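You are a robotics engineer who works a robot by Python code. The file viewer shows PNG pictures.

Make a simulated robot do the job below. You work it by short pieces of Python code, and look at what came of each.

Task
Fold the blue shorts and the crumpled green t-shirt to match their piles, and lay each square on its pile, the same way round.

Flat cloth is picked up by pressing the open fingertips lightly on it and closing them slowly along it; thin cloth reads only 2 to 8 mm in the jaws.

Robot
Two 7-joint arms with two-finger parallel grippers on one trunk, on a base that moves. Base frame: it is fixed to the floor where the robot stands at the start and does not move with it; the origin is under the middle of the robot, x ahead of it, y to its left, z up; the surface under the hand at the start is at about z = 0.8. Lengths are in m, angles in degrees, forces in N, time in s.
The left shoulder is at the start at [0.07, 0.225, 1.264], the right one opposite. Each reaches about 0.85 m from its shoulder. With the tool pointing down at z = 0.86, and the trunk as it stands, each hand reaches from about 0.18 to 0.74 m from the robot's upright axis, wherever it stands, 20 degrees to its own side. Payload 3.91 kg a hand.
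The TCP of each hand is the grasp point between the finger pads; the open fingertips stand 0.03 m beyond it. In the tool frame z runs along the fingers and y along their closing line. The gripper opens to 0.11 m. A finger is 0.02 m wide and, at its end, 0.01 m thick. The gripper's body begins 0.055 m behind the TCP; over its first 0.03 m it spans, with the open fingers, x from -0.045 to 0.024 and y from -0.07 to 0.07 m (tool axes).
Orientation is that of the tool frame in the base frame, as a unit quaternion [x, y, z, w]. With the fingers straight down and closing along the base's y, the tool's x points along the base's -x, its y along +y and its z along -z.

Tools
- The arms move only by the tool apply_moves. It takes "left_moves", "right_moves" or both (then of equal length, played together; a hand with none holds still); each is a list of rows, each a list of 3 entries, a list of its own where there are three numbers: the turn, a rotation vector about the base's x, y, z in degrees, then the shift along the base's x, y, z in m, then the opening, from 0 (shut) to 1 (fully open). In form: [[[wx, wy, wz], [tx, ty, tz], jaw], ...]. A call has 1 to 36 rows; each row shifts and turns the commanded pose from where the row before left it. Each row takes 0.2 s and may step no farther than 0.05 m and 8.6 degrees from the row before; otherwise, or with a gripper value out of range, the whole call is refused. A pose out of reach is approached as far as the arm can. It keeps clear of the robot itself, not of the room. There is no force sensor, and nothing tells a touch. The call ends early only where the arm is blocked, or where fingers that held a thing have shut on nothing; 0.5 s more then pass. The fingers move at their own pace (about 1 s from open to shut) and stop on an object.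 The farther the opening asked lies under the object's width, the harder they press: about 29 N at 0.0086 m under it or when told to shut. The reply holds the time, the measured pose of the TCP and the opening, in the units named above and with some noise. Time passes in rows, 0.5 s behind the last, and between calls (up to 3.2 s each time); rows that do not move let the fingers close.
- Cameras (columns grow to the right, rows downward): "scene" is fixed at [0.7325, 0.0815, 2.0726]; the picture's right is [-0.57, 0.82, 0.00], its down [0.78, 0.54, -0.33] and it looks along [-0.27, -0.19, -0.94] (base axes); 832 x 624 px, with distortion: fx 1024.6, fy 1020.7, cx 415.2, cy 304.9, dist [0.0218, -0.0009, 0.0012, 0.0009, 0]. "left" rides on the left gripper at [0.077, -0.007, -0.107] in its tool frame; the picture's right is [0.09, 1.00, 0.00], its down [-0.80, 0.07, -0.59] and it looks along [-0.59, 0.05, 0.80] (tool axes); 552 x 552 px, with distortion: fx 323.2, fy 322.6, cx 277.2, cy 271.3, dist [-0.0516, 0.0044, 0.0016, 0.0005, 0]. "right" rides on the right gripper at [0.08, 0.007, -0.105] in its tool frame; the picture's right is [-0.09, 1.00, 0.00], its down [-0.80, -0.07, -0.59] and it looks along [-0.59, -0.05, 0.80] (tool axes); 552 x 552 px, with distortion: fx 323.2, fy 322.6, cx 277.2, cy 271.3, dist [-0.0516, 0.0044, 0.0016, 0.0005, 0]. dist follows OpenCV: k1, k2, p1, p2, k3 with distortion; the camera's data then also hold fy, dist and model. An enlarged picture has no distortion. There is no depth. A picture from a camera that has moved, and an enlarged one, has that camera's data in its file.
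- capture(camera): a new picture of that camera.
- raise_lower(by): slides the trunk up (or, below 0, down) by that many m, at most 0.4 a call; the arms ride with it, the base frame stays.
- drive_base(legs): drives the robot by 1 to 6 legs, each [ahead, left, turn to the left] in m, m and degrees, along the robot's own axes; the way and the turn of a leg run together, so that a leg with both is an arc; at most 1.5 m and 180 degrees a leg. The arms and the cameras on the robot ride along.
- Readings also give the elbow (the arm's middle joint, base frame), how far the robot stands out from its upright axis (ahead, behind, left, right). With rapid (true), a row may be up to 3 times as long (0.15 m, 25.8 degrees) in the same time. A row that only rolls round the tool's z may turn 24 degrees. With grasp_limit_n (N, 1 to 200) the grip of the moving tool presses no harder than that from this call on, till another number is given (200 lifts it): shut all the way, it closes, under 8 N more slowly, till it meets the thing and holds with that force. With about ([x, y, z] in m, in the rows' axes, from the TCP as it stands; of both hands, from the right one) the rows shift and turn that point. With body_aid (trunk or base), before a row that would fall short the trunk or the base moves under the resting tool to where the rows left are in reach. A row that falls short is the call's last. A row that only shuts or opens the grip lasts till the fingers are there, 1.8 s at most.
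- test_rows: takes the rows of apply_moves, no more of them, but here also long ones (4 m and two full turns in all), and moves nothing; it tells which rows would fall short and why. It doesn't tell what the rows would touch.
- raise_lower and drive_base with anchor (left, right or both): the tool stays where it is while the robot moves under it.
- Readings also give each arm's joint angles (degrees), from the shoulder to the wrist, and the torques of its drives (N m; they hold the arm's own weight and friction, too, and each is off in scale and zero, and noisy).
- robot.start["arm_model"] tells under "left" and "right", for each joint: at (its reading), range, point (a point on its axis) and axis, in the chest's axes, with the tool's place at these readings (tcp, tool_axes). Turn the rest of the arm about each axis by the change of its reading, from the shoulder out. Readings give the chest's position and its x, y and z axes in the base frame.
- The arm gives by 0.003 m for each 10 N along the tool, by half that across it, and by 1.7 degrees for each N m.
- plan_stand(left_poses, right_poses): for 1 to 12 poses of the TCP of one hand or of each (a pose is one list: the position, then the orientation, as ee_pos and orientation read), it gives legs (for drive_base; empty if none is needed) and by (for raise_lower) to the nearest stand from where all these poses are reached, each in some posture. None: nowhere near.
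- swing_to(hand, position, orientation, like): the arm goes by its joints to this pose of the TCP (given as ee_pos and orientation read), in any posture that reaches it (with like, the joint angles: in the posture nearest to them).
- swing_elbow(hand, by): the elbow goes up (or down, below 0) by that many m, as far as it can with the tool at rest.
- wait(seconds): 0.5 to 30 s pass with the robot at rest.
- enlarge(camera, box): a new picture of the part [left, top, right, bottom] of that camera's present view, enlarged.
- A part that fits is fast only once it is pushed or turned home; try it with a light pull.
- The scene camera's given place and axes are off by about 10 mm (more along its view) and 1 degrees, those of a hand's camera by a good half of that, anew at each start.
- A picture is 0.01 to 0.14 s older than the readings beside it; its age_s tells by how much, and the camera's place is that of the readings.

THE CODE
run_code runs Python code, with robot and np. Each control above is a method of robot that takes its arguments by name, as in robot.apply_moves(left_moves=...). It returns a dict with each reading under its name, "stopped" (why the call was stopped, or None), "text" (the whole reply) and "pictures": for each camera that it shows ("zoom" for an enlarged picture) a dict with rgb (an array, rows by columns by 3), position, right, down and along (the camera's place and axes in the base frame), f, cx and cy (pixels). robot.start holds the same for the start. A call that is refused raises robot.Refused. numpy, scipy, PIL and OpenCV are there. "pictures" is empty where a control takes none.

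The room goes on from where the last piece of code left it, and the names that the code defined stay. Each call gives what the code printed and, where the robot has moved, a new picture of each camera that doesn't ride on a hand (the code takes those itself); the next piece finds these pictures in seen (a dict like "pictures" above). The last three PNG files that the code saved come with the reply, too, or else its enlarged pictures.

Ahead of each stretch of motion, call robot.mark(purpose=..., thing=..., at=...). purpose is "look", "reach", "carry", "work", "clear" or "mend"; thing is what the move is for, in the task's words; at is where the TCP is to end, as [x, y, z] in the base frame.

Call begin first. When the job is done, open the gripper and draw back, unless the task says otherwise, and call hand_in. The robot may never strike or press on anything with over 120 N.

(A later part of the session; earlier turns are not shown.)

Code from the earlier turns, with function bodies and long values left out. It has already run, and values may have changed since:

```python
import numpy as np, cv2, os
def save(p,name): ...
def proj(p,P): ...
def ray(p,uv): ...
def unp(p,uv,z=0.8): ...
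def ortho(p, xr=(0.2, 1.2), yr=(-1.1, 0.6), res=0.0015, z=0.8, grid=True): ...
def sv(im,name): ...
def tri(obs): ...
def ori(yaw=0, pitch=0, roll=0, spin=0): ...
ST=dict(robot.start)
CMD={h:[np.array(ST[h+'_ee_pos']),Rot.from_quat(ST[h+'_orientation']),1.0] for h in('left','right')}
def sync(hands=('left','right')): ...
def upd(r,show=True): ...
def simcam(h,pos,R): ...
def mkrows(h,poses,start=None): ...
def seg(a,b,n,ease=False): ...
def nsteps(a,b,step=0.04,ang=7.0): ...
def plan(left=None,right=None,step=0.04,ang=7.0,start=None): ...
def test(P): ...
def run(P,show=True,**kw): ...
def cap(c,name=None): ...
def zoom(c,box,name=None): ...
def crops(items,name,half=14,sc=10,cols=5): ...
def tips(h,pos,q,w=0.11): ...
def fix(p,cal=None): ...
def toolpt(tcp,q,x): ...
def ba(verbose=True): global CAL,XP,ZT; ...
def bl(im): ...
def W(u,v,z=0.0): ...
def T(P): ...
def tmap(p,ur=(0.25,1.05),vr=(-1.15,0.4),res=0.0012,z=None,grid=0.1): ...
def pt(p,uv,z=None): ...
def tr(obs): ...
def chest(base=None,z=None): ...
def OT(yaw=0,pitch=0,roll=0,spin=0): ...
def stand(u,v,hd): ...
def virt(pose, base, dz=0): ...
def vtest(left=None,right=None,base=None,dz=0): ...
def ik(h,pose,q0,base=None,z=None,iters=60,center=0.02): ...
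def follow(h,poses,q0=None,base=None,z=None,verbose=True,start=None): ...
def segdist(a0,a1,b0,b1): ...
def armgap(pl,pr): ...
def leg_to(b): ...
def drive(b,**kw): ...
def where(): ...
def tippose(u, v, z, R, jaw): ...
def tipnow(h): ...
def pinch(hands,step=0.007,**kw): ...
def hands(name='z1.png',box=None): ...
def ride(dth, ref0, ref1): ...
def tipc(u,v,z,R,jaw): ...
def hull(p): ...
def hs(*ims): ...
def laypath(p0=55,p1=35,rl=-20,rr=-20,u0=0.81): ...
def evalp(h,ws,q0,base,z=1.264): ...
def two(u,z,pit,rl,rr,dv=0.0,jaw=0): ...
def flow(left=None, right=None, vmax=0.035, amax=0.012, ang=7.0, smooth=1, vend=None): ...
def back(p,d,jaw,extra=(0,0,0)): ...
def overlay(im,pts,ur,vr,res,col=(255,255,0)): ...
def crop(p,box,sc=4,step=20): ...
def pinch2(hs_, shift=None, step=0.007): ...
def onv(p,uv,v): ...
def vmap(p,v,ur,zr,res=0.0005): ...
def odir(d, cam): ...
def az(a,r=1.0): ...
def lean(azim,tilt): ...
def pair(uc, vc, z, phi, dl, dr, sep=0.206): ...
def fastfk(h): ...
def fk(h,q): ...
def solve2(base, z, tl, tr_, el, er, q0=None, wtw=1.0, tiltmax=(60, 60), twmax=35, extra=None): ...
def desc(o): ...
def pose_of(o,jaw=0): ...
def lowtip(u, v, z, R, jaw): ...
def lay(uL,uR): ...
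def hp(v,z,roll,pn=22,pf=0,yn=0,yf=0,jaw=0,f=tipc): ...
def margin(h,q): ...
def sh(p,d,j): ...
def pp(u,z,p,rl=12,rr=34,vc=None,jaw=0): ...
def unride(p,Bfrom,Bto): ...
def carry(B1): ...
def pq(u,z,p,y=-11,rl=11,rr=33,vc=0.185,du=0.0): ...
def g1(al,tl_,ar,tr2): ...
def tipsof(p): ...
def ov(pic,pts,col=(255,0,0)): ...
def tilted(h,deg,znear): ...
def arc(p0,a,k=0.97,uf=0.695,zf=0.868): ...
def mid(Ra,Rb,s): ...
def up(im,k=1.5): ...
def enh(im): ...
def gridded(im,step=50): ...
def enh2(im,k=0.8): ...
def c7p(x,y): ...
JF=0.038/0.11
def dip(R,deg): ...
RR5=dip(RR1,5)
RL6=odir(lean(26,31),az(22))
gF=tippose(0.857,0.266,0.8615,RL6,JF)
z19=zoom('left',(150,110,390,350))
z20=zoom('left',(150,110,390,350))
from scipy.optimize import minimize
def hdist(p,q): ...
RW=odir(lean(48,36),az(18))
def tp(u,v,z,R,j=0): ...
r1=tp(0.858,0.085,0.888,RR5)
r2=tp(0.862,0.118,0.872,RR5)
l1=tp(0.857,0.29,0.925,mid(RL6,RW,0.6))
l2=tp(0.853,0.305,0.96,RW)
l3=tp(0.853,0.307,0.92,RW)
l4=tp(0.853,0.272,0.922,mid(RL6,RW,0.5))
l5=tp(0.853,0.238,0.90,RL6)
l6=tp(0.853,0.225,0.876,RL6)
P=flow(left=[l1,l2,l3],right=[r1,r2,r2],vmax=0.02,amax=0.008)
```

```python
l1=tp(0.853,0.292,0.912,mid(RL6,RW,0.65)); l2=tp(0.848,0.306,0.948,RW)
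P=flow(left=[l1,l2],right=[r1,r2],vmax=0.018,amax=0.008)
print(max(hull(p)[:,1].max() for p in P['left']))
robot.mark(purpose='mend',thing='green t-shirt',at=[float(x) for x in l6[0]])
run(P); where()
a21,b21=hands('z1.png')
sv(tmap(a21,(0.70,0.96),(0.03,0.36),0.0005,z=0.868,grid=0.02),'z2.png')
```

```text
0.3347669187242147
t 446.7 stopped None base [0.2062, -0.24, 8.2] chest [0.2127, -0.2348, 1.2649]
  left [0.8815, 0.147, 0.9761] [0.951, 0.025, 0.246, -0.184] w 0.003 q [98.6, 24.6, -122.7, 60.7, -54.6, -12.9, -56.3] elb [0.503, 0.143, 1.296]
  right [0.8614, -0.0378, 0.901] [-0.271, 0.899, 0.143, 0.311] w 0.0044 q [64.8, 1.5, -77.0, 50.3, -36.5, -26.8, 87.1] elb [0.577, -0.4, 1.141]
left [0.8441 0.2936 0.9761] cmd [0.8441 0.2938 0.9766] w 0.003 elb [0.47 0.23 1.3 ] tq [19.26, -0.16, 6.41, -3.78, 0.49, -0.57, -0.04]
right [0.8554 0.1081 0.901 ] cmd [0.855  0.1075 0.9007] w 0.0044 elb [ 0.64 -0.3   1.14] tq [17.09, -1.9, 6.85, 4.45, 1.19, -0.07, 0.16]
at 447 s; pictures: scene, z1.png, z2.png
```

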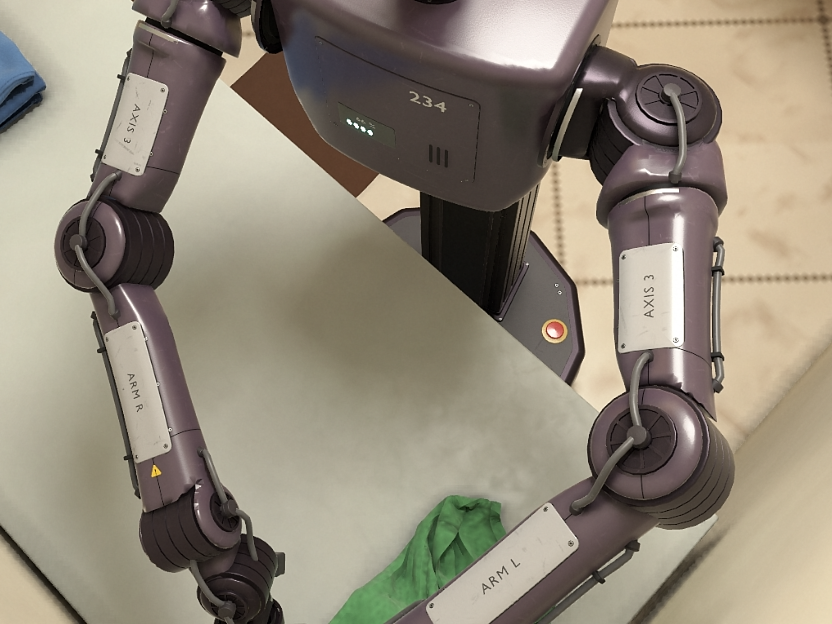

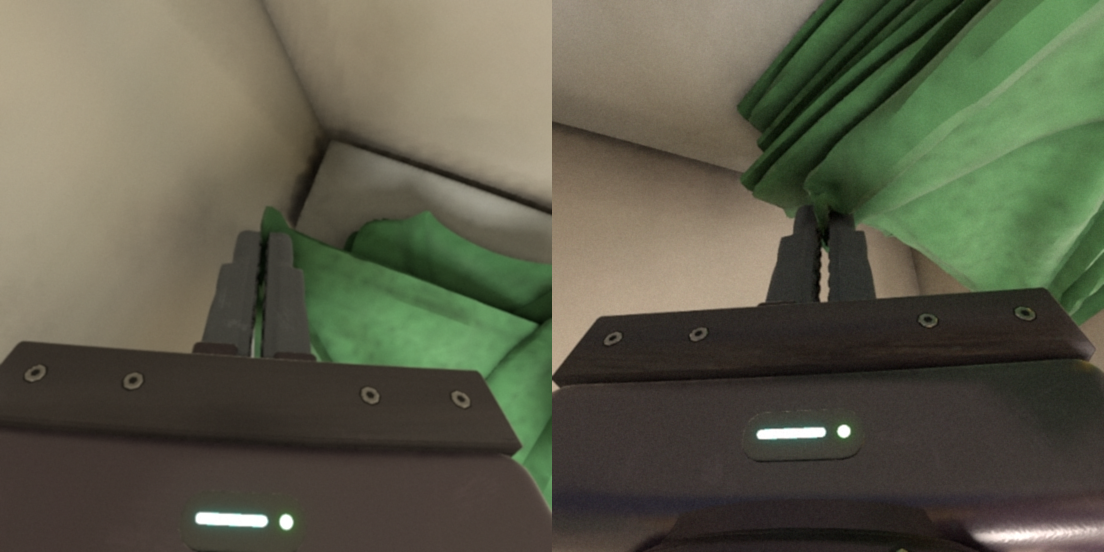

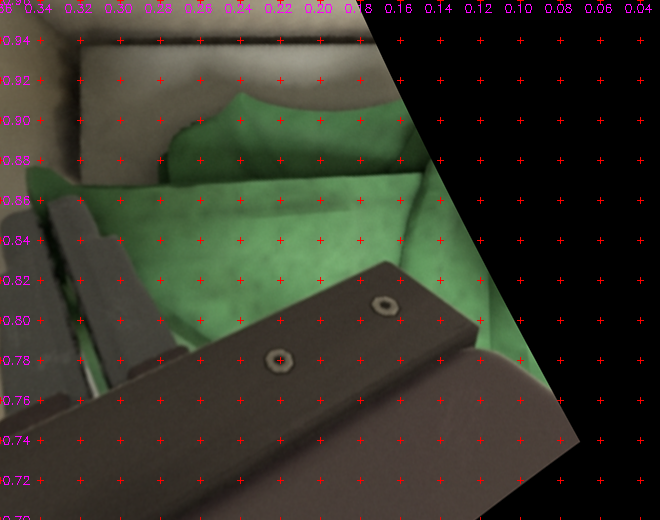

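```python
l3=tp(0.853,0.307,0.918,RW)
Jr=0.022/0.11
P=flow(left=[l3],vmax=0.015,amax=0.008); n=len(P['left'])
P['right']=[(r2[0],r2[1],0.0)]*n
P['left'].append(l3); P['right'].append((r2[0],r2[1],Jr))
run(P,False)
rU=tipc(0.82,0.035,0.955,odir(lean(42,34),-az(60)),Jr)
l4=tp(0.854,0.28,0.924,mid(RL6,RW,0.6)); l5=tp(0.856,0.243,0.905,RL6); l6=tp(0.858,0.226,0.877,RL6)
r3=back((r2[0],r2[1],Jr),0.03,Jr,extra=(0,0,0.012))
P=flow(left=[l3,l4,l5,l6],right=[r3,(0.5*(r3[0]+rU[0]),mid(r3[1],rU[1],0.5),Jr),rU,rU],vmax=0.025,amax=0.01,vend=0.007)
print([round(hdist(l,r),3) for l,r in zip(P['left'],P['right'])],len(P['left'])); r=test(P)
```

```text
[np.float64(0.035), np.float64(0.035), np.float64(0.04), np.float64(0.046), np.float64(0.051), np.float64(0.061), np.float64(0.071), np.float64(0.074), np.float64(0.077), np.float64(0.078)] 10
every row is in reach
at 449 s; pictures: scene
```

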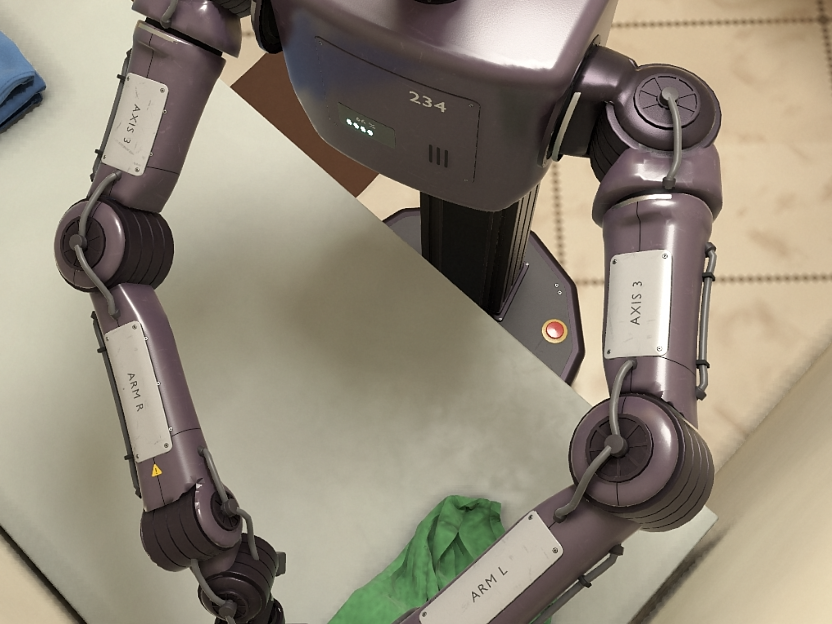

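```python
run(P); where()
a22,b22=hands('z1.png')
sv(tmap(a22,(0.70,0.96),(0.03,0.36),0.0005,z=0.87,grid=0.02),'z2.png')
```

```text
t 452.3 stopped None base [0.2062, -0.24, 8.2] chest [0.2124, -0.2354, 1.2649]
  left [0.8769, 0.0751, 0.9075] [0.959, 0.099, 0.261, -0.048] w 0.003 q [89.0, 25.5, -115.5, 62.0, -45.3, -12.1, -47.5] elb [0.503, 0.147, 1.251]
  right [0.8, -0.1125, 0.9798] [-0.43, 0.854, 0.028, 0.291] w 0.0222 q [72.8, 16.6, -77.3, 81.2, -62.4, -36.1, 92.9] elb [0.595, -0.476, 1.183]
left [0.8517 0.2219 0.9075] cmd [0.8513 0.2219 0.9073] w 0.003 elb [0.47 0.23 1.25] tq [19.32, 0.0, 7.49, -2.41, 0.79, -0.27, -0.06]
right [0.8075 0.0241 0.9798] cmd [0.8075 0.0238 0.9799] w 0.0222 elb [ 0.67 -0.37  1.18] tq [16.77, -1.21, 9.0, 2.28, 0.81, -0.33, 0.07]
at 452 s; pictures: scene, z1.png, z2.png
```

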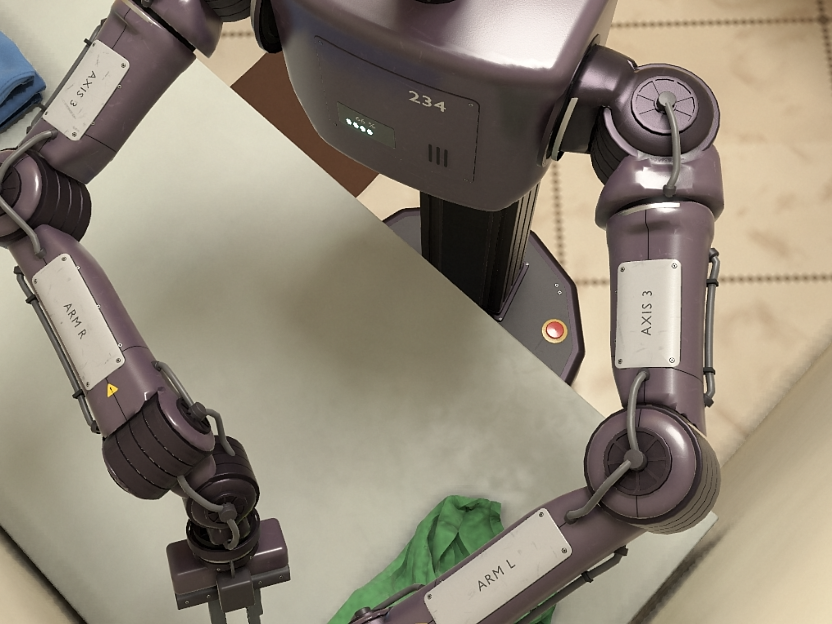

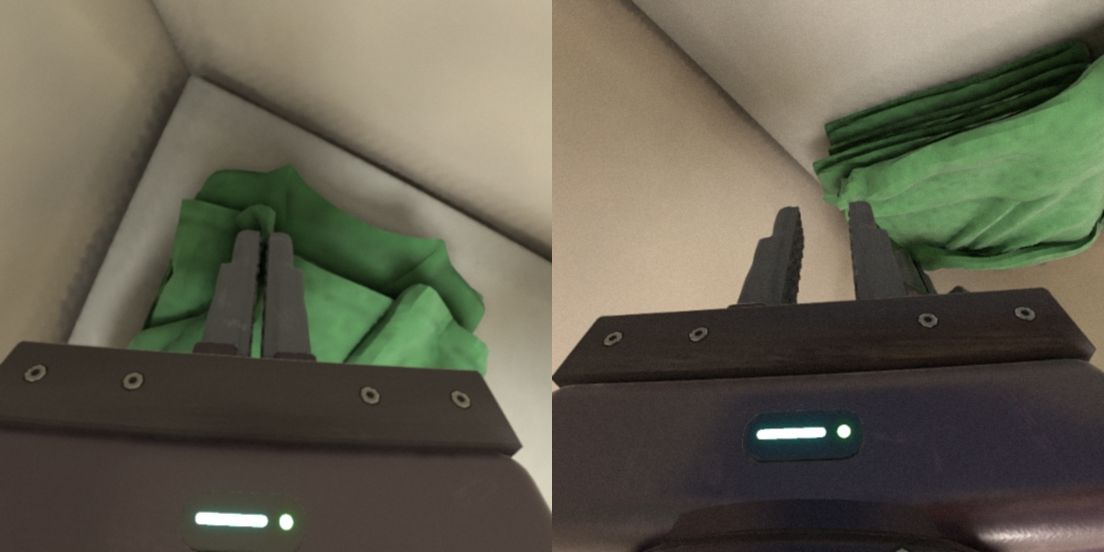

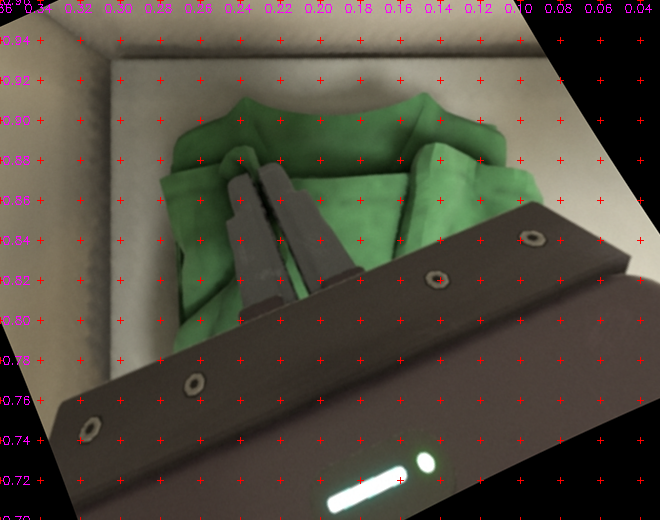

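```python
z22=zoom('right',(310,90,552,332)); z22l=zoom('left',(110,160,330,380))
sv(np.hstack([gridded(enh2(z22['rgb'],1.2)),gridded(enh2(z22l['rgb'],1.2))]),'z1.png')
zs=zoom('scene',(310,440,570,624)); save(zs,'z2.png')
```

```text
at 452 s; pictures: z1.png, z2.png
```

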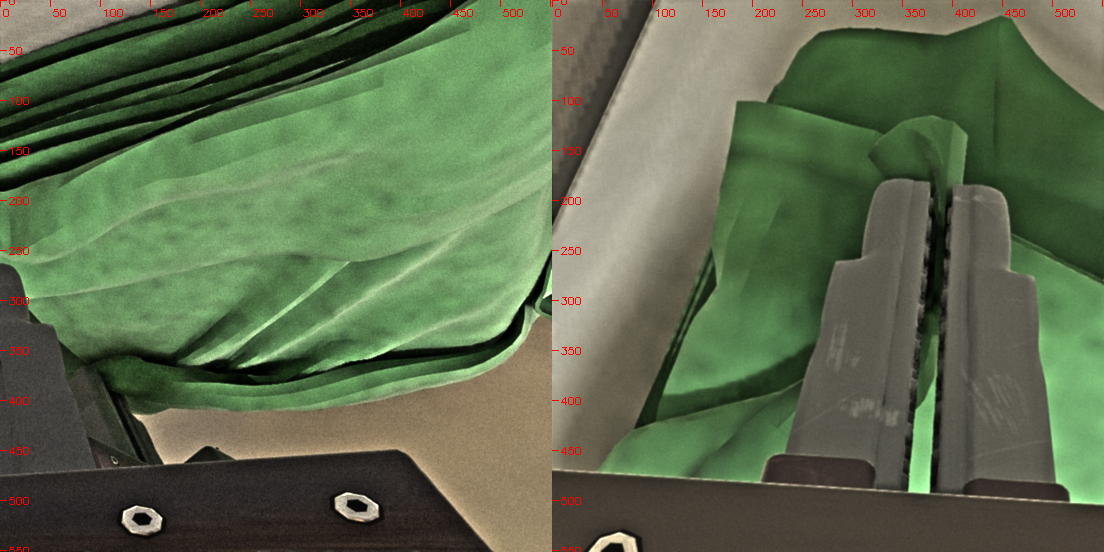

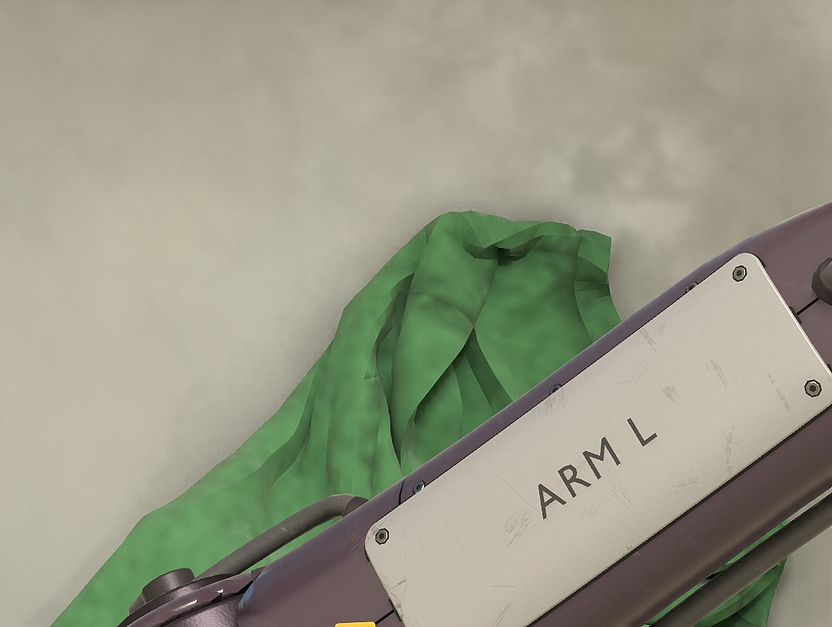

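```python
l7=tp(0.847,0.224,0.875,RL6)
Jl=0.024/0.11
P=plan(left=[l7],step=0.006); P['left'].append((l7[0],l7[1],Jl))
run(P,False)
lU=tipc(0.835,0.215,0.975,OT(-11,24,14,-90),0.03/0.11)
follow('left',[lU])
P=flow(left=[sh(l7,(-0.003,0,0.035),Jl),lU],vmax=0.035,ang=8); print(max(hull(p)[:,1].max() for p in P['left']),min(hdist(p,tuple(CMD['right'])) for p in P['left']))
run(P); where()
a23,b23=hands('z1.png')
sv(tmap(a23,(0.62,0.96),(0.03,0.36),0.0005,z=0.87,grid=0.02),'z2.png')
```

```text
left [0.82 0.21 1.  ] err 0.000 0.0 worst 0.000 [ 89.  35. -92.  72. -65. -18.   8.] elb [0.44 0.27 1.26] j5 [0.71 0.19 1.24]
0.30003321668858696 0.04764848757060415
t 456.4 stopped None base [0.2062, -0.24, 8.2] chest [0.2125, -0.2355, 1.2663]
  left [0.8461, 0.0673, 1.002] [0.784, 0.574, 0.216, 0.099] w 0.03 q [90.1, 35.3, -94.7, 73.9, -64.4, -16.9, 10.0] elb [0.475, 0.187, 1.265]
  right [0.8002, -0.1125, 0.9797] [-0.43, 0.854, 0.028, 0.291] w 0.0222 q [72.7, 16.6, -77.4, 81.1, -62.1, -36.1, 92.8] elb [0.595, -0.476, 1.184]
left [0.8226 0.2091 1.002 ] cmd [0.822  0.2101 1.0016] w 0.03 elb [0.44 0.26 1.26] tq [18.91, -0.41, 8.76, -0.81, 0.77, -0.2, -0.09]
right [0.8077 0.0241 0.9797] cmd [0.8075 0.0238 0.9799] w 0.0222 elb [ 0.67 -0.37  1.18] tq [16.88, -0.77, 9.13, 2.96, 0.85, -0.34, 0.13]
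at 456 s; pictures: scene, z1.png, z2.png
```

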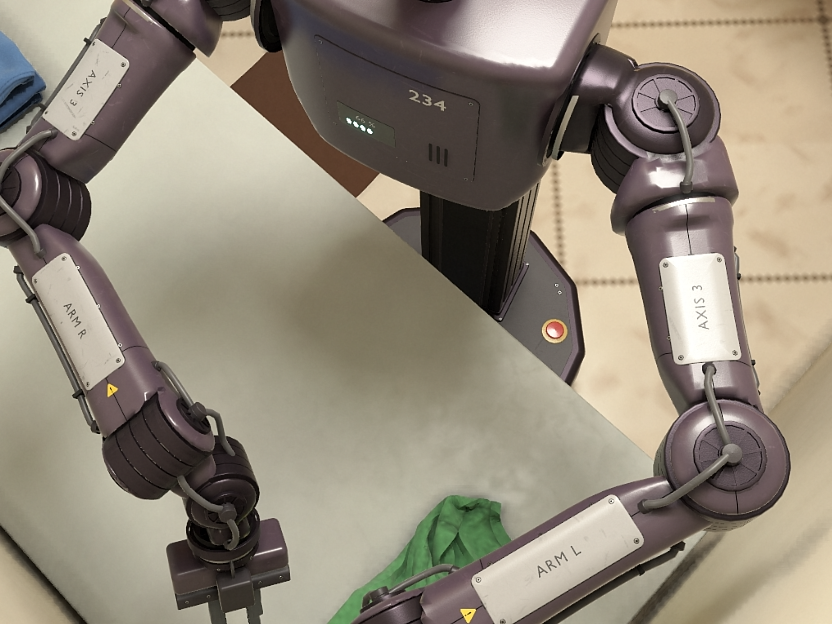

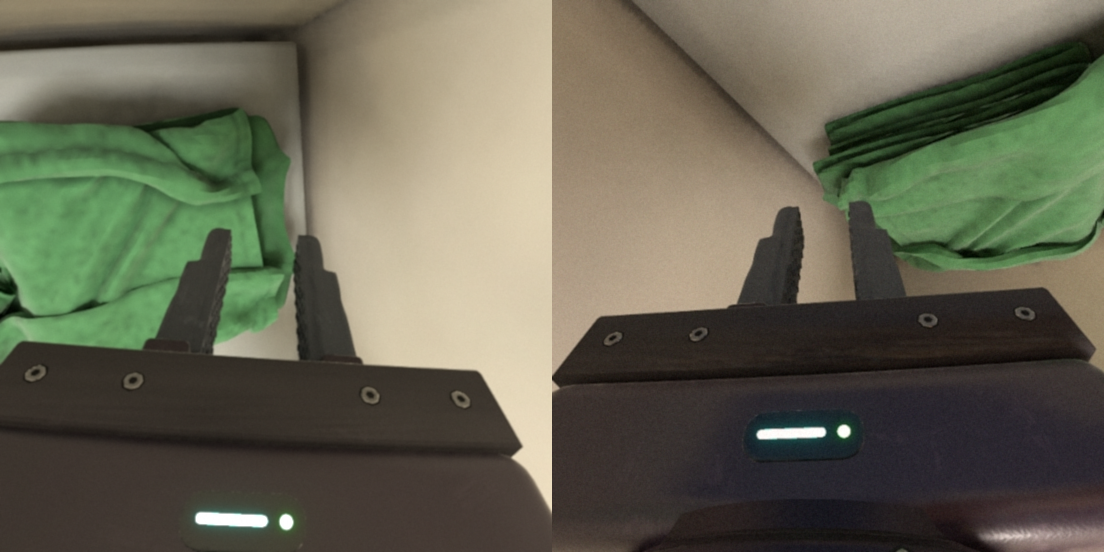

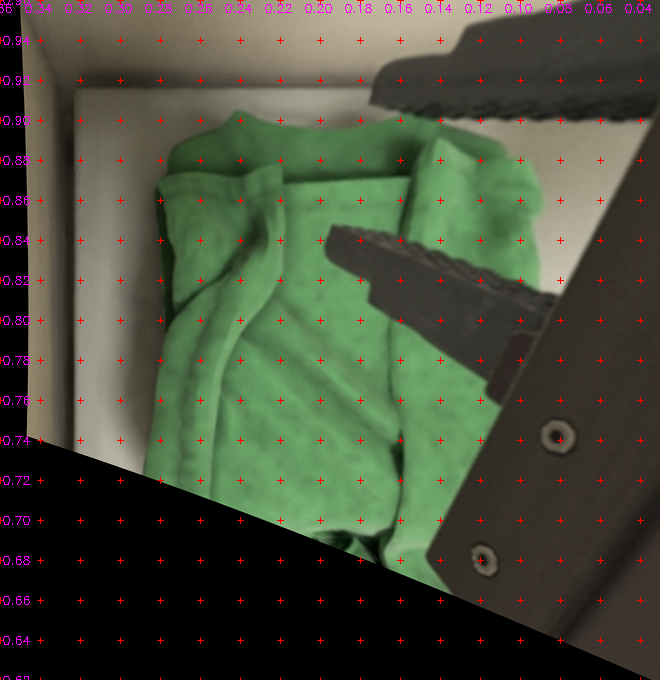

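```python
Bn=ST['robot x, y, heading']
B8=stand(0.05,-0.215,19.5)
print(T(unride(tuple(CMD['left']),B8,Bn)[0]),T(unride(tuple(CMD['right']),B8,Bn)[0]))
robot.mark(purpose='mend',thing='green t-shirt',at=[float(x) for x in W(0.63,0.21,0.99)])
drive(B8); where()
a24,b24=hands('z1.png')
z24=zoom('left',(20,70,330,380)); sv(gridded(enh2(z24['rgb'],1.0)),'z2.png')
sv(tmap(a24,(0.48,0.94),(0.03,0.36),0.0006,z=0.86,grid=0.02),'z3.png')
```

```text
[0.61662319 0.21278047 1.00159228] [0.60733414 0.02609129 0.97987113]
t 458.5 stopped None base [0.0124, -0.2179, 9.6] chest [0.0187, -0.2146, 1.2663]
  left [0.6441, 0.1066, 1.0023] [0.776, 0.585, 0.216, 0.099] w 0.03 q [90.0, 35.5, -94.6, 73.8, -64.1, -16.6, 9.8] elb [0.269, 0.216, 1.265]
  right [0.6032, -0.0751, 0.9799] [-0.442, 0.848, 0.032, 0.291] w 0.0222 q [72.7, 16.5, -77.4, 81.0, -62.1, -36.1, 92.7] elb [0.409, -0.445, 1.1841]
stand [ 0.049 -0.213  0.   ] 19.3 out [0.71, 0.26, 0.45, 0.36]
left [0.6169 0.2137 1.0023] cmd [0.6169 0.2137 1.0023] w 0.03 elb [0.23 0.26 1.26] tq [17.98, -0.21, 8.49, -0.64, 0.85, -0.19, -0.09]
right [0.6072 0.0277 0.9799] cmd [0.6072 0.0277 0.9799] w 0.0222 elb [ 0.48 -0.37  1.18] tq [16.98, -1.0, 8.85, 2.39, 0.9, -0.24, 0.07]
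at 459 s; pictures: scene, z1.png, z2.png, z3.png
```

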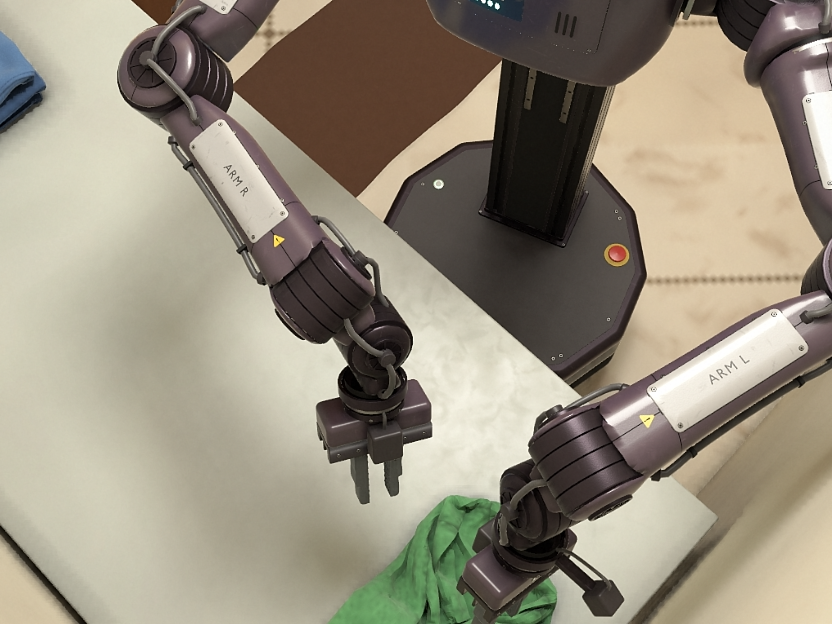

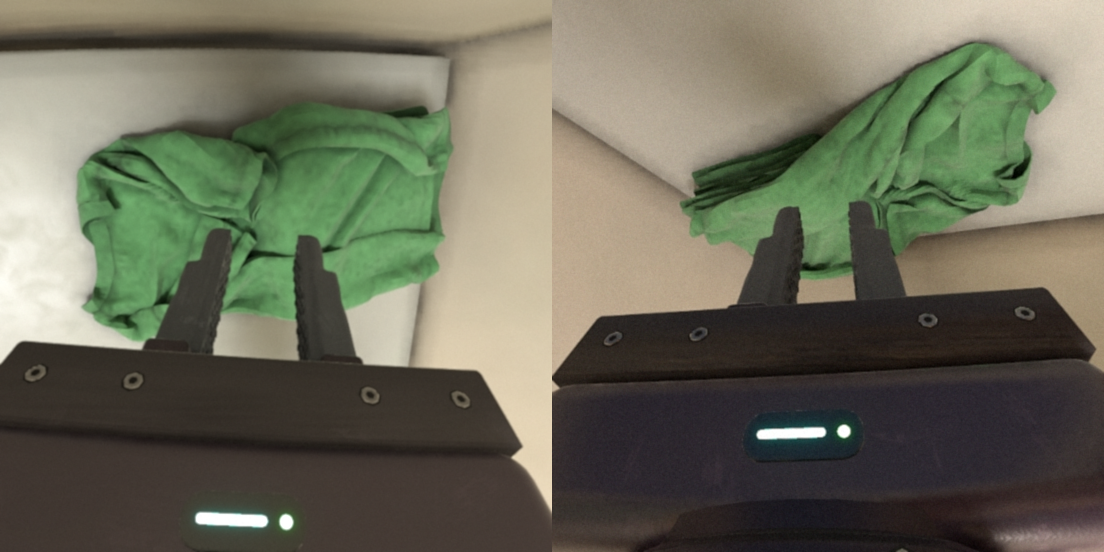

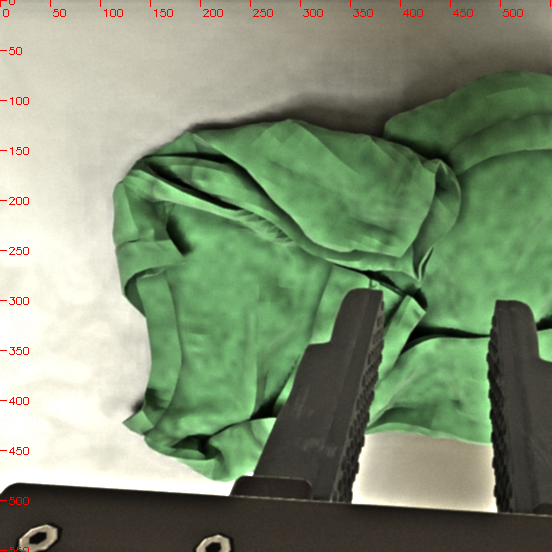

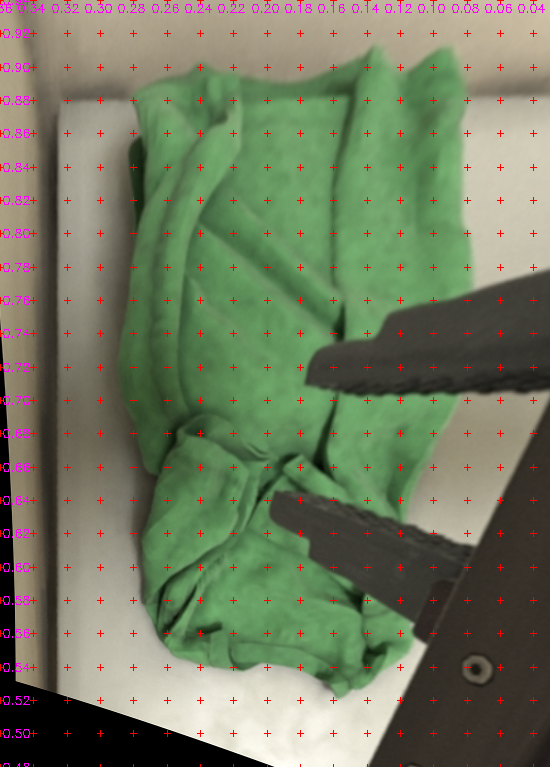

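```python
z25=zoom('left',(150,110,310,270)); z25r=zoom('right',(280,110,440,270))
sv(np.hstack([gridded(enh2(z25['rgb'],1.2)),gridded(enh2(z25r['rgb'],1.2))]),'z1.png')
z25s=zoom('right',(350,30,520,200)); zs=zoom('scene',(380,470,585,624))
sv(gridded(enh2(z25s['rgb'],1.0)),'z2.png'); sv(gridded(zs['rgb']),'z3.png')
print(T(a24['position']),T(b24['position']))
```

```text
[0.5698269  0.27232766 1.112     ] [ 0.53355334 -0.07354816  1.0232    ]
at 459 s; pictures: z1.png, z2.png, z3.png
```

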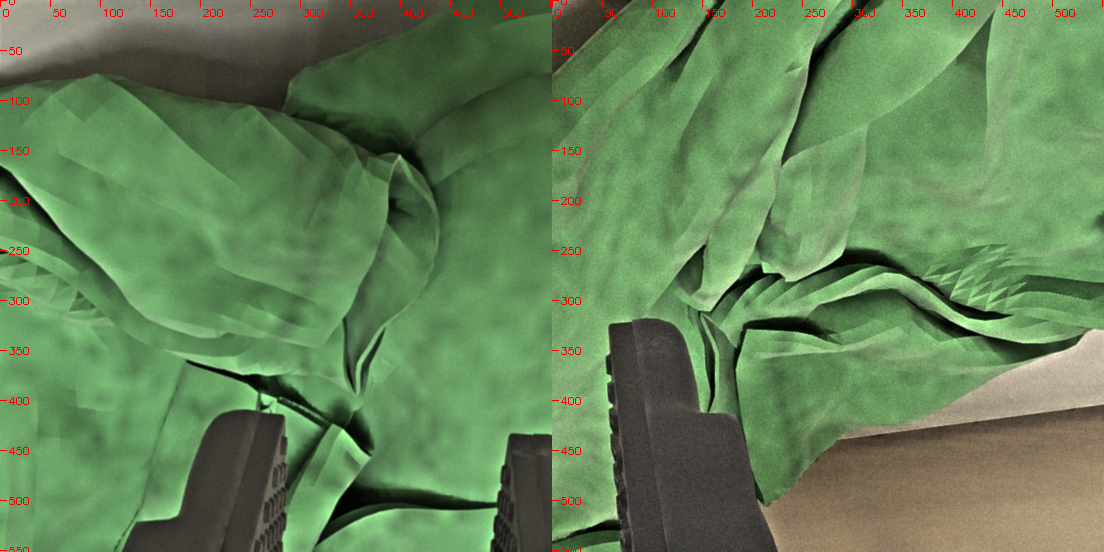

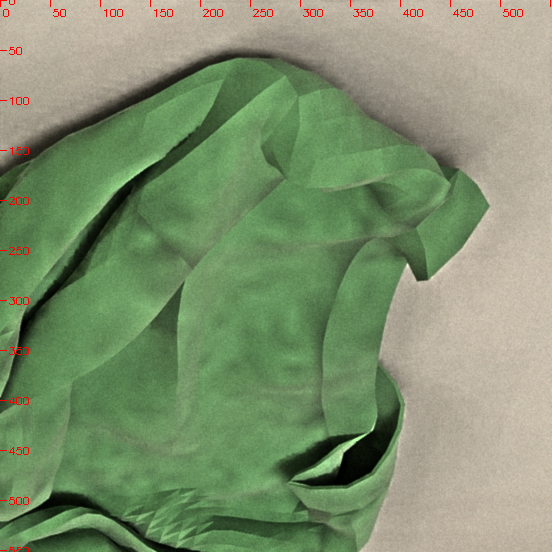

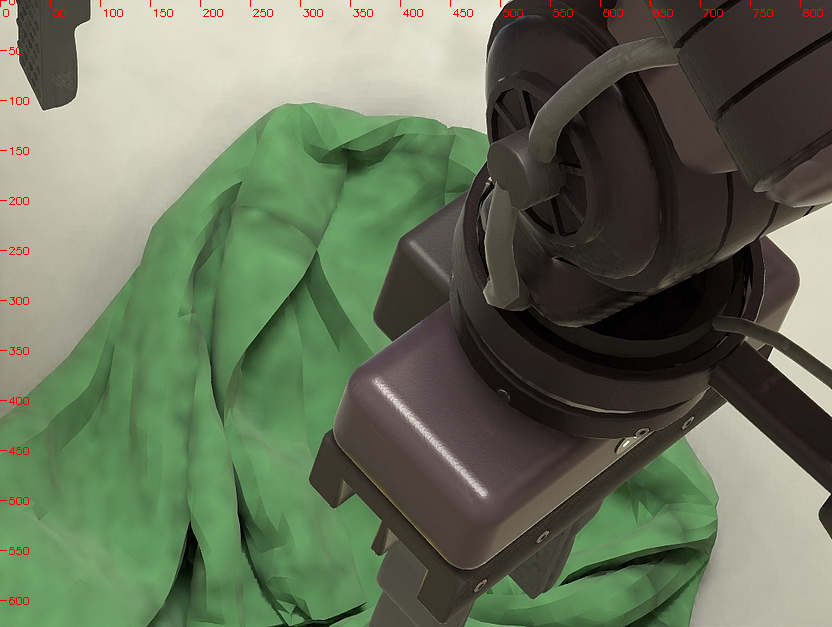

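```python
print('upper inner',tr([(z25,(320,345)),(z25r,(195,330))]))
print('left tip',tr([(z25,(400,155)),(z25r,(213,505))]))
print('lower corner',tr([(z25,(357,395)),(z25r,(150,312))]))
print('slit top',tr([(z25,(383,328)),(z25r,(158,412))]))
print('right cuff',tr([(z25,(372,455)),(z25r,(125,287))]),tr([(z25,(335,425)),(z25r,(155,310))]))
print('sleeve edge mid',tr([(z25,(130,305)),(z25r,(345,318))]),tr([(z25,(130,305)),(z25r,(300,338))]))
print('R neck tip',tr([(z24,(123,423)),(z25s,(488,207))]))
print('L neck tip',tr([(z24,(190,253)),(z25s,(290,484))]))
print('R shoulder corner',tr([(z24,(222,481)),(z25s,(245,58))]))
print('L shoulder',pt(z24,(125,175),0.815),pt(z24,(195,131),0.82),pt(z24,(290,120),0.84),pt(z24,(385,130),0.84),pt(z24,(400,113),0.84))
```

```text
upper inner (array([0.6662, 0.2034, 0.831 ]), [[-2.9, -0.4], [-2.3, 0.8]])
left tip (array([0.6772, 0.2543, 0.8701]), [[-4.7, -0.7], [-2.9, 1.1]])
lower corner (array([0.6751, 0.1878, 0.8322]), [[-3.1, -0.4], [-2.6, 1.1]])
slit top (array([0.678 , 0.2108, 0.8549]), [[4.8, 0.8], [3.6, -1.4]])
right cuff (array([0.6761, 0.1704, 0.8346]), [[-6.3, -0.9], [-5.6, 2.4]]) (array([0.668 , 0.1813, 0.8365]), [[3.0, 0.4], [2.6, -1.0]])
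sleeve edge mid (array([0.6204, 0.2199, 0.8254]), [[5.2, 0.3], [4.2, -1.0]]) (array([0.6268, 0.219 , 0.8303]), [[34.5, 3.8], [27.4, -5.7]])
R neck tip (array([0.5094, 0.1338, 0.8112]), [[-1.4, 0.3], [-3.5, 0.5]])
L neck tip (array([0.5619, 0.2176, 0.8137]), [[-4.8, 0.2], [-7.4, 0.9]])
R shoulder corner (array([0.5491, 0.0784, 0.8076]), [[3.7, -0.6], [10.9, -3.3]])
L shoulder [[0.5467 0.2562 0.815 ]] [[0.5799 0.2722 0.82  ]] [[0.6194 0.2744 0.84  ]] [[0.6629 0.2671 0.84  ]] [[0.6713 0.274  0.84  ]]
at 459 s; pictures: none, as the robot has not moved
```

```python
RS=odir(lean(10,22),az(-8)); JS=0.036/0.11
gS=tipc(0.667,0.256,0.856,RS,JS); print(hull(gS).max(0),[T(x).round(3) for x in tipsof(gS)])
RS=odir(lean(18,25),az(0)); gS=tipc(0.667,0.256,0.856,RS,JS); print(hull(gS).max(0),[T(x).round(3) for x in tipsof(gS)])
hS=sh(gS,(-0.005,0,0.055),JS)
follow('left',[hS,gS,tipc(0.675,0.22,0.91,RS,0),tipc(0.68,0.18,0.87,RS,0)])
print(hdist(tipc(0.68,0.18,0.87,RS,0),tuple(CMD['right'])))
```

```text
[0.72034987 0.32707424 1.0438781 ] [array([0.661, 0.275, 0.855]), array([0.678, 0.272, 0.861]), array([0.656, 0.24 , 0.851]), array([0.673, 0.237, 0.857])]
[0.71216615 0.31676335 1.04558085] [array([0.659, 0.274, 0.855]), array([0.675, 0.273, 0.862]), array([0.659, 0.239, 0.85 ]), array([0.675, 0.238, 0.857])]
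   left [0.65 0.25 0.94] err 0.000 0.0 worst 0.000 [  92.   24. -117.   52.  -48.    3.  -76.] elb [0.27 0.22 1.27] j5 [0.54 0.21 1.18]
   left [0.65 0.25 0.88] err 0.000 0.0 worst 0.000 [  85.   19. -118.   43.  -43.    4.  -78.] elb [0.28 0.2  1.23] j5 [0.55 0.21 1.12]
   left [0.66 0.22 0.94] err 0.000 0.0 worst 0.000 [  91.   20. -114.   51.  -50.    1.  -75.] elb [0.28 0.2  1.26] j5 [0.56 0.18 1.18]
   left [0.67 0.18 0.9 ] err 0.000 0.0 worst 0.000 [  86.   15. -114.   48.  -48.   -2.  -72.] elb [0.3  0.18 1.24] j5 [0.56 0.14 1.14]
0.07009682602420068
at 459 s; pictures: none, as the robot has not moved
```

```python
RS=odir(lean(16,24),az(4)); gS=tipc(0.667,0.256,0.856,RS,JS); hS=sh(gS,(-0.005,0,0.05),JS)
P=flow(left=[hS],vmax=0.035,ang=8.4,amax=0.018); print(len(P['left']),max(hull(p)[:,1].max() for p in P['left']))
robot.mark(purpose='mend',thing='green t-shirt',at=[float(x) for x in gS[0]])
run(P); where()
a26=cap('left'); z26=zoom('left',(180,110,420,350))
sv(np.hstack([a26['rgb'],gridded(ov(dict(z26,rgb=enh2(z26['rgb'],1.2)),tipsof(gS)))]),'z1.png')
```

```text
12 0.3166606954128085
t 461.2 stopped None base [0.0125, -0.218, 9.6] chest [0.0199, -0.2148, 1.2663]
  left [0.6841, 0.1391, 0.9336] [0.977, -0.058, 0.204, -0.033] w 0.0359 q [91.8, 24.7, -116.7, 52.7, -48.2, 4.9, -71.8] elb [0.302, 0.172, 1.266]
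  right [0.6036, -0.0753, 0.9797] [-0.442, 0.848, 0.032, 0.291] w 0.0222 q [72.7, 16.6, -77.4, 81.1, -62.2, -36.2, 92.8] elb [0.409, -0.445, 1.1841]
left [0.6508 0.2525 0.9336] cmd [0.6503 0.2526 0.9334] w 0.0359 elb [0.27 0.22 1.27] tq [20.42, 0.57, 6.66, -2.77, 0.73, -0.18, 0.03]
right [0.6077 0.0276 0.9797] cmd [0.6072 0.0277 0.9799] w 0.0222 elb [ 0.48 -0.37  1.18] tq [16.85, -0.27, 8.6, 2.67, 0.87, -0.34, 0.04]
at 461 s; pictures: scene, z1.png
```

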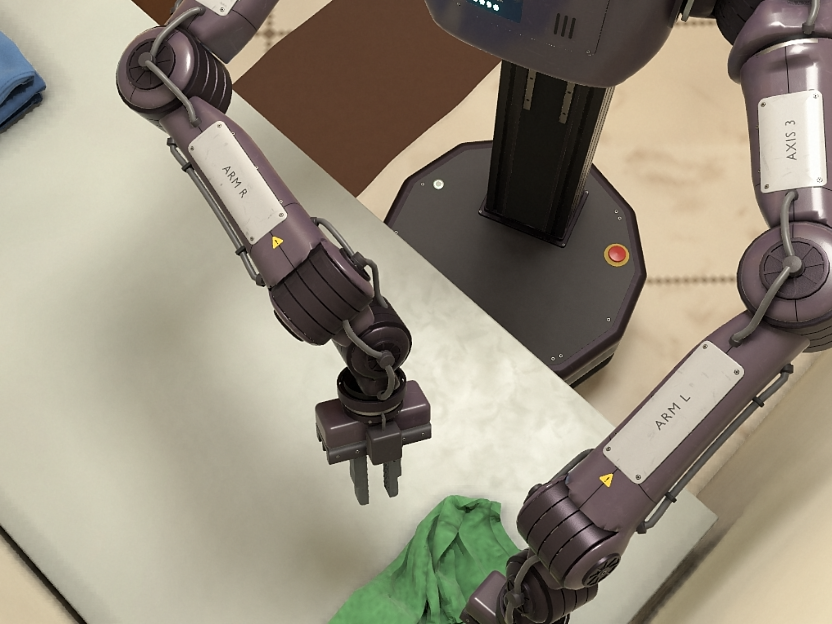

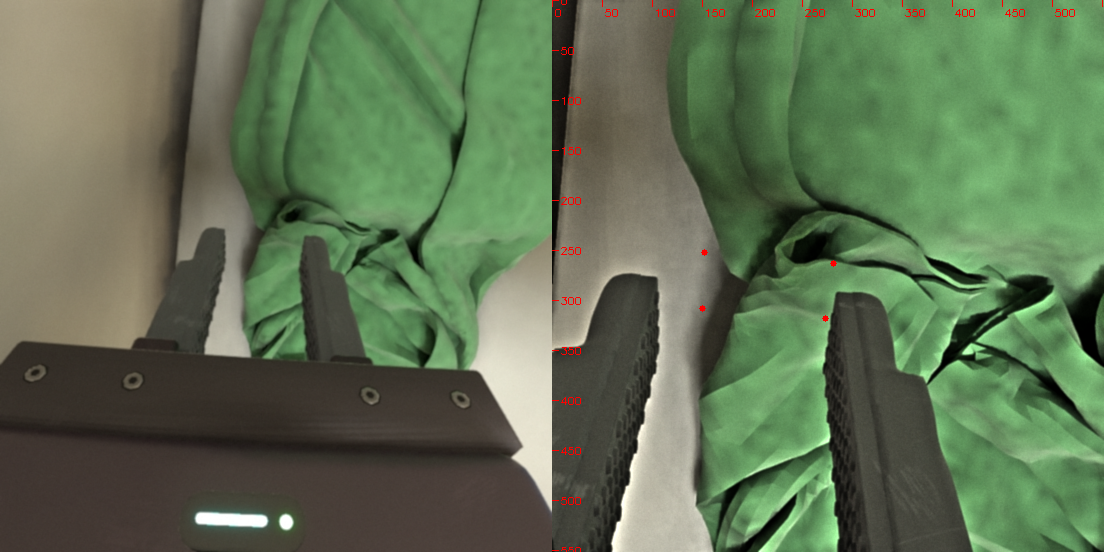

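```python
gS=tipc(0.666,0.254,0.853,RS,JS)
P=flow(left=[gS],vmax=0.025,amax=0.012,vend=0.008); run(P,False)
z27=zoom('left',(160,120,400,360))
pinch2(('left',),shift={'left':(0,-0.003,0)}); where()
z28=zoom('left',(160,120,400,360))
sv(np.hstack([enh2(z27['rgb']),enh2(z28['rgb'])]),'z1.png')
```

```text
left [0.6545 0.2478 0.881 ] cmd [0.6543 0.2476 0.8804] w 0.0023 elb [0.28 0.2  1.23] tq [20.09, 0.13, 5.57, -2.73, 0.82, -0.17, 0.03]
right [0.6077 0.0274 0.9797] cmd [0.6072 0.0277 0.9799] w 0.0222 elb [ 0.48 -0.37  1.18] tq [16.55, -0.99, 9.03, 2.91, 0.84, -0.34, 0.11]
at 465 s; pictures: scene, z1.png
```

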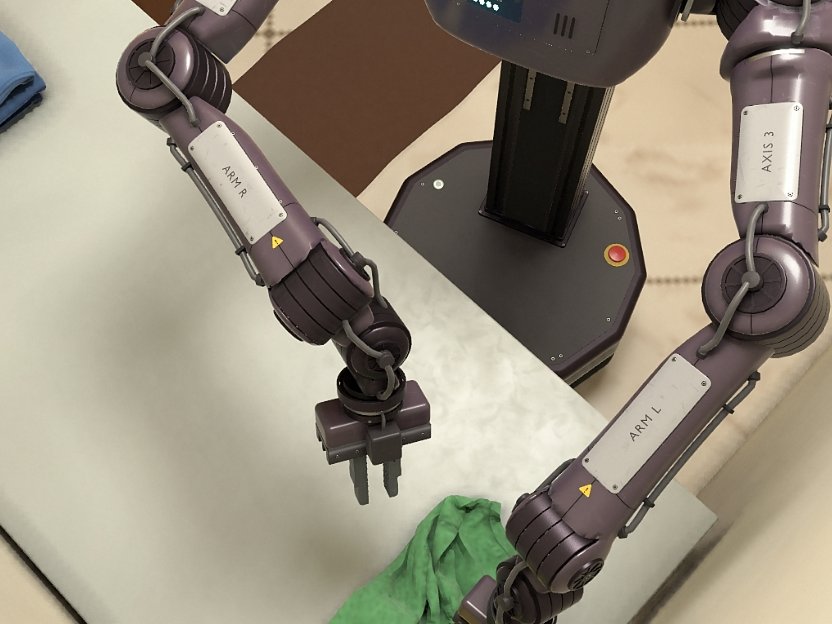

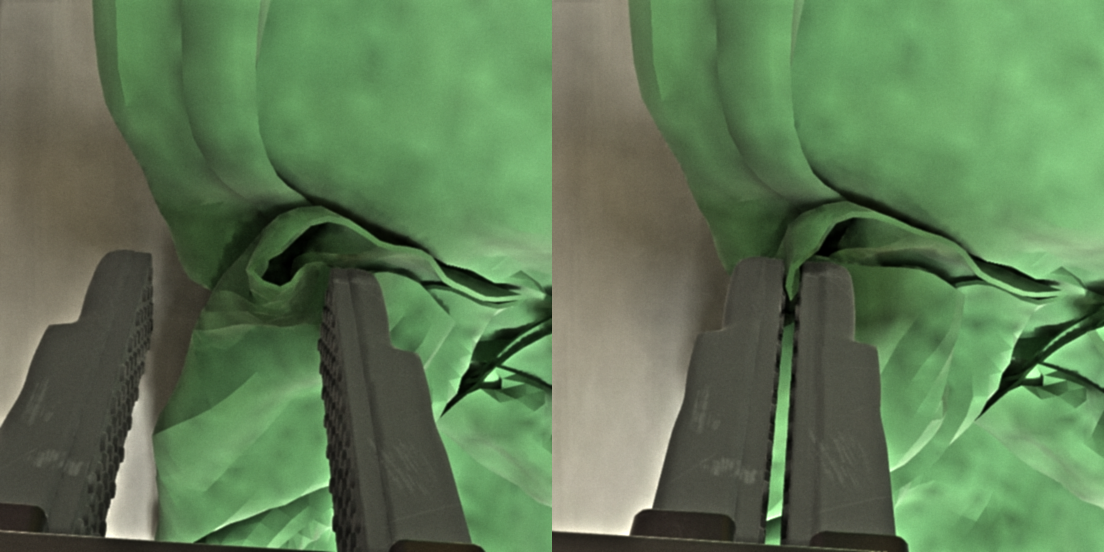

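```python
s1=tipc(0.664,0.243,0.895,RS,0); s2=tipc(0.66,0.195,0.91,RS,0)
P=flow(left=[s1,s2],vmax=0.02,amax=0.01); run(P); where()
a29,b29=hands('z1.png')
sv(tmap(a29,(0.54,0.90),(0.03,0.36),0.0005,z=0.868,grid=0.02),'z2.png')
```

```text
t 466.9 stopped None base [0.0125, -0.218, 9.6] chest [0.0199, -0.215, 1.268]
  left [0.6713, 0.0794, 0.9386] [0.976, -0.057, 0.205, -0.033] w 0.0023 q [93.4, 23.1, -116.1, 61.5, -50.1, -0.7, -63.8] elb [0.306, 0.164, 1.276]
  right [0.6037, -0.0755, 0.9797] [-0.443, 0.848, 0.032, 0.29] w 0.0222 q [72.6, 16.6, -77.6, 81.0, -61.9, -36.2, 92.6] elb [0.409, -0.445, 1.185]
left [0.6483 0.1915 0.9386] cmd [0.6483 0.1916 0.9374] w 0.0023 elb [0.27 0.21 1.28] tq [19.89, 0.23, 7.65, -2.21, 0.63, -0.29, 0.04]
right [0.6078 0.0274 0.9797] cmd [0.6072 0.0277 0.9799] w 0.0222 elb [ 0.48 -0.37  1.18] tq [16.34, -0.5, 8.91, 2.87, 0.86, -0.36, 0.09]
at 467 s; pictures: scene, z1.png, z2.png
```

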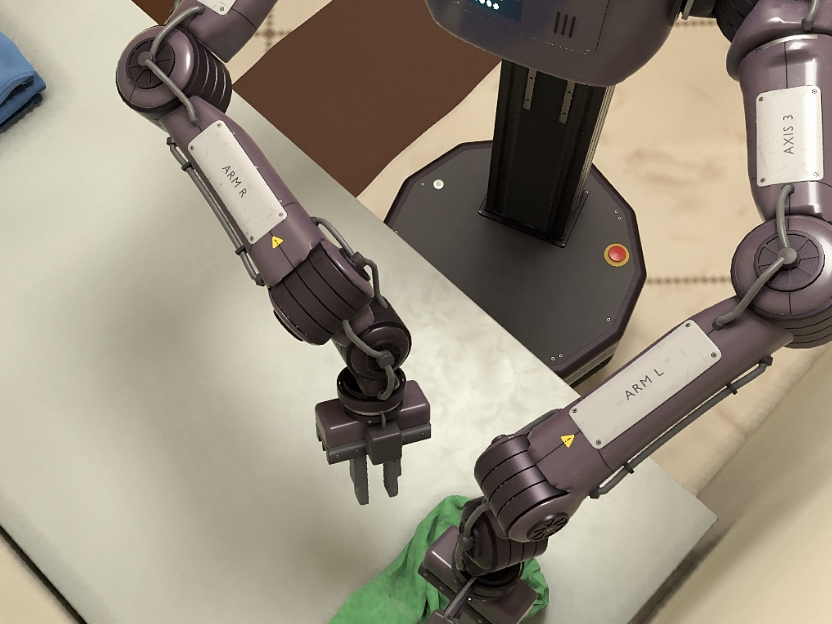

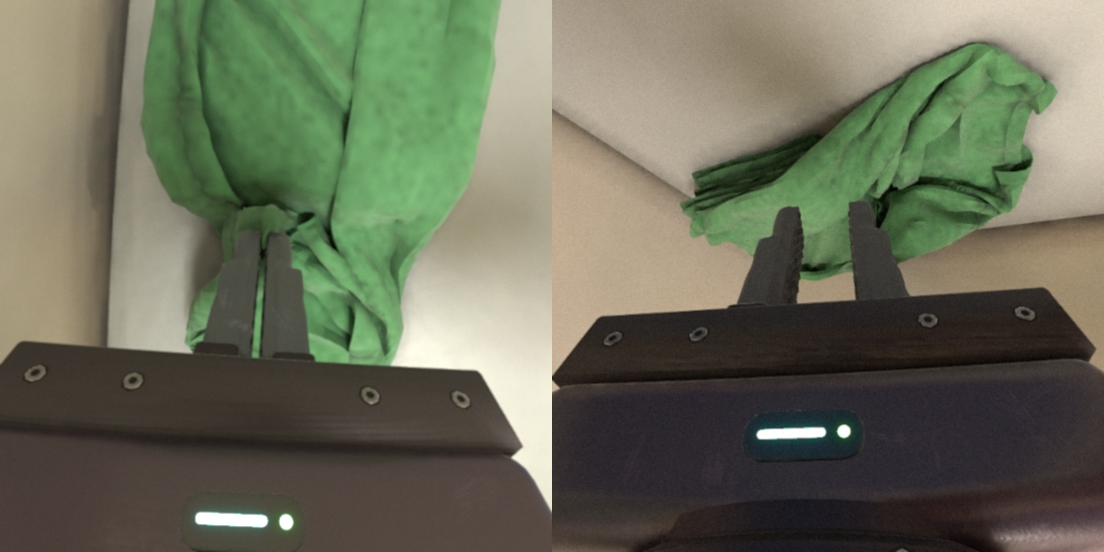

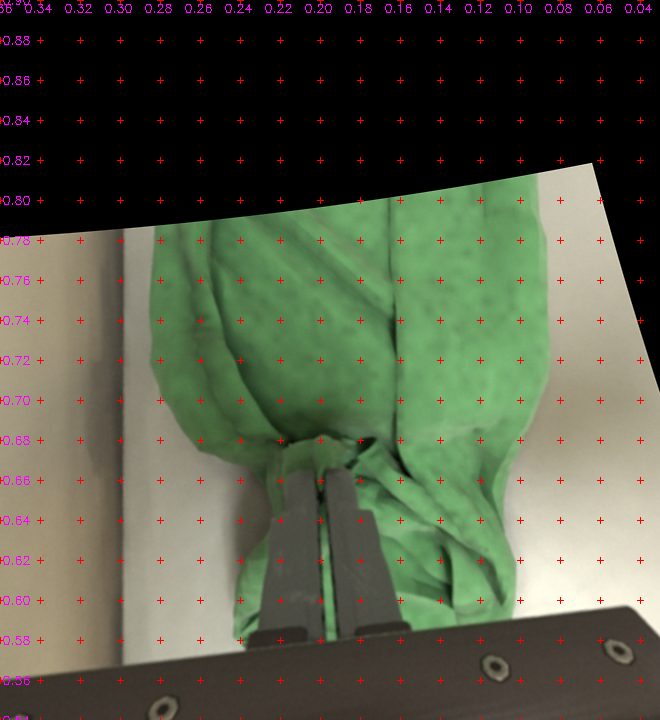

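```python
s3=tipc(0.643,0.172,0.885,RS,0)
P=flow(left=[s3],vmax=0.015,amax=0.01); run(P); where()
a30,b30=hands('z1.png')
sv(tmap(a30,(0.54,0.84),(0.03,0.36),0.0005,z=0.868,grid=0.02),'z2.png')
```

```text
t 468.4 stopped None base [0.0125, -0.218, 9.6] chest [0.0197, -0.2151, 1.268]
  left [0.6505, 0.0598, 0.9135] [0.976, -0.056, 0.206, -0.033] w 0.0023 q [91.4, 24.3, -115.9, 67.1, -48.7, -5.5, -60.8] elb [0.303, 0.1699, 1.266]
  right [0.6036, -0.0756, 0.9797] [-0.442, 0.848, 0.032, 0.291] w 0.0222 q [72.6, 16.6, -77.6, 81.0, -61.9, -36.2, 92.6] elb [0.409, -0.445, 1.185]
left [0.6311 0.1687 0.9135] cmd [0.6313 0.1686 0.9124] w 0.0023 elb [0.27 0.22 1.27] tq [19.04, 0.34, 7.8, -1.92, 0.65, -0.22, 0.03]
right [0.6077 0.0273 0.9797] cmd [0.6072 0.0277 0.9799] w 0.0222 elb [ 0.48 -0.37  1.18] tq [16.86, -1.39, 8.56, 2.69, 0.86, -0.32, 0.13]
at 468 s; pictures: scene, z1.png, z2.png
```

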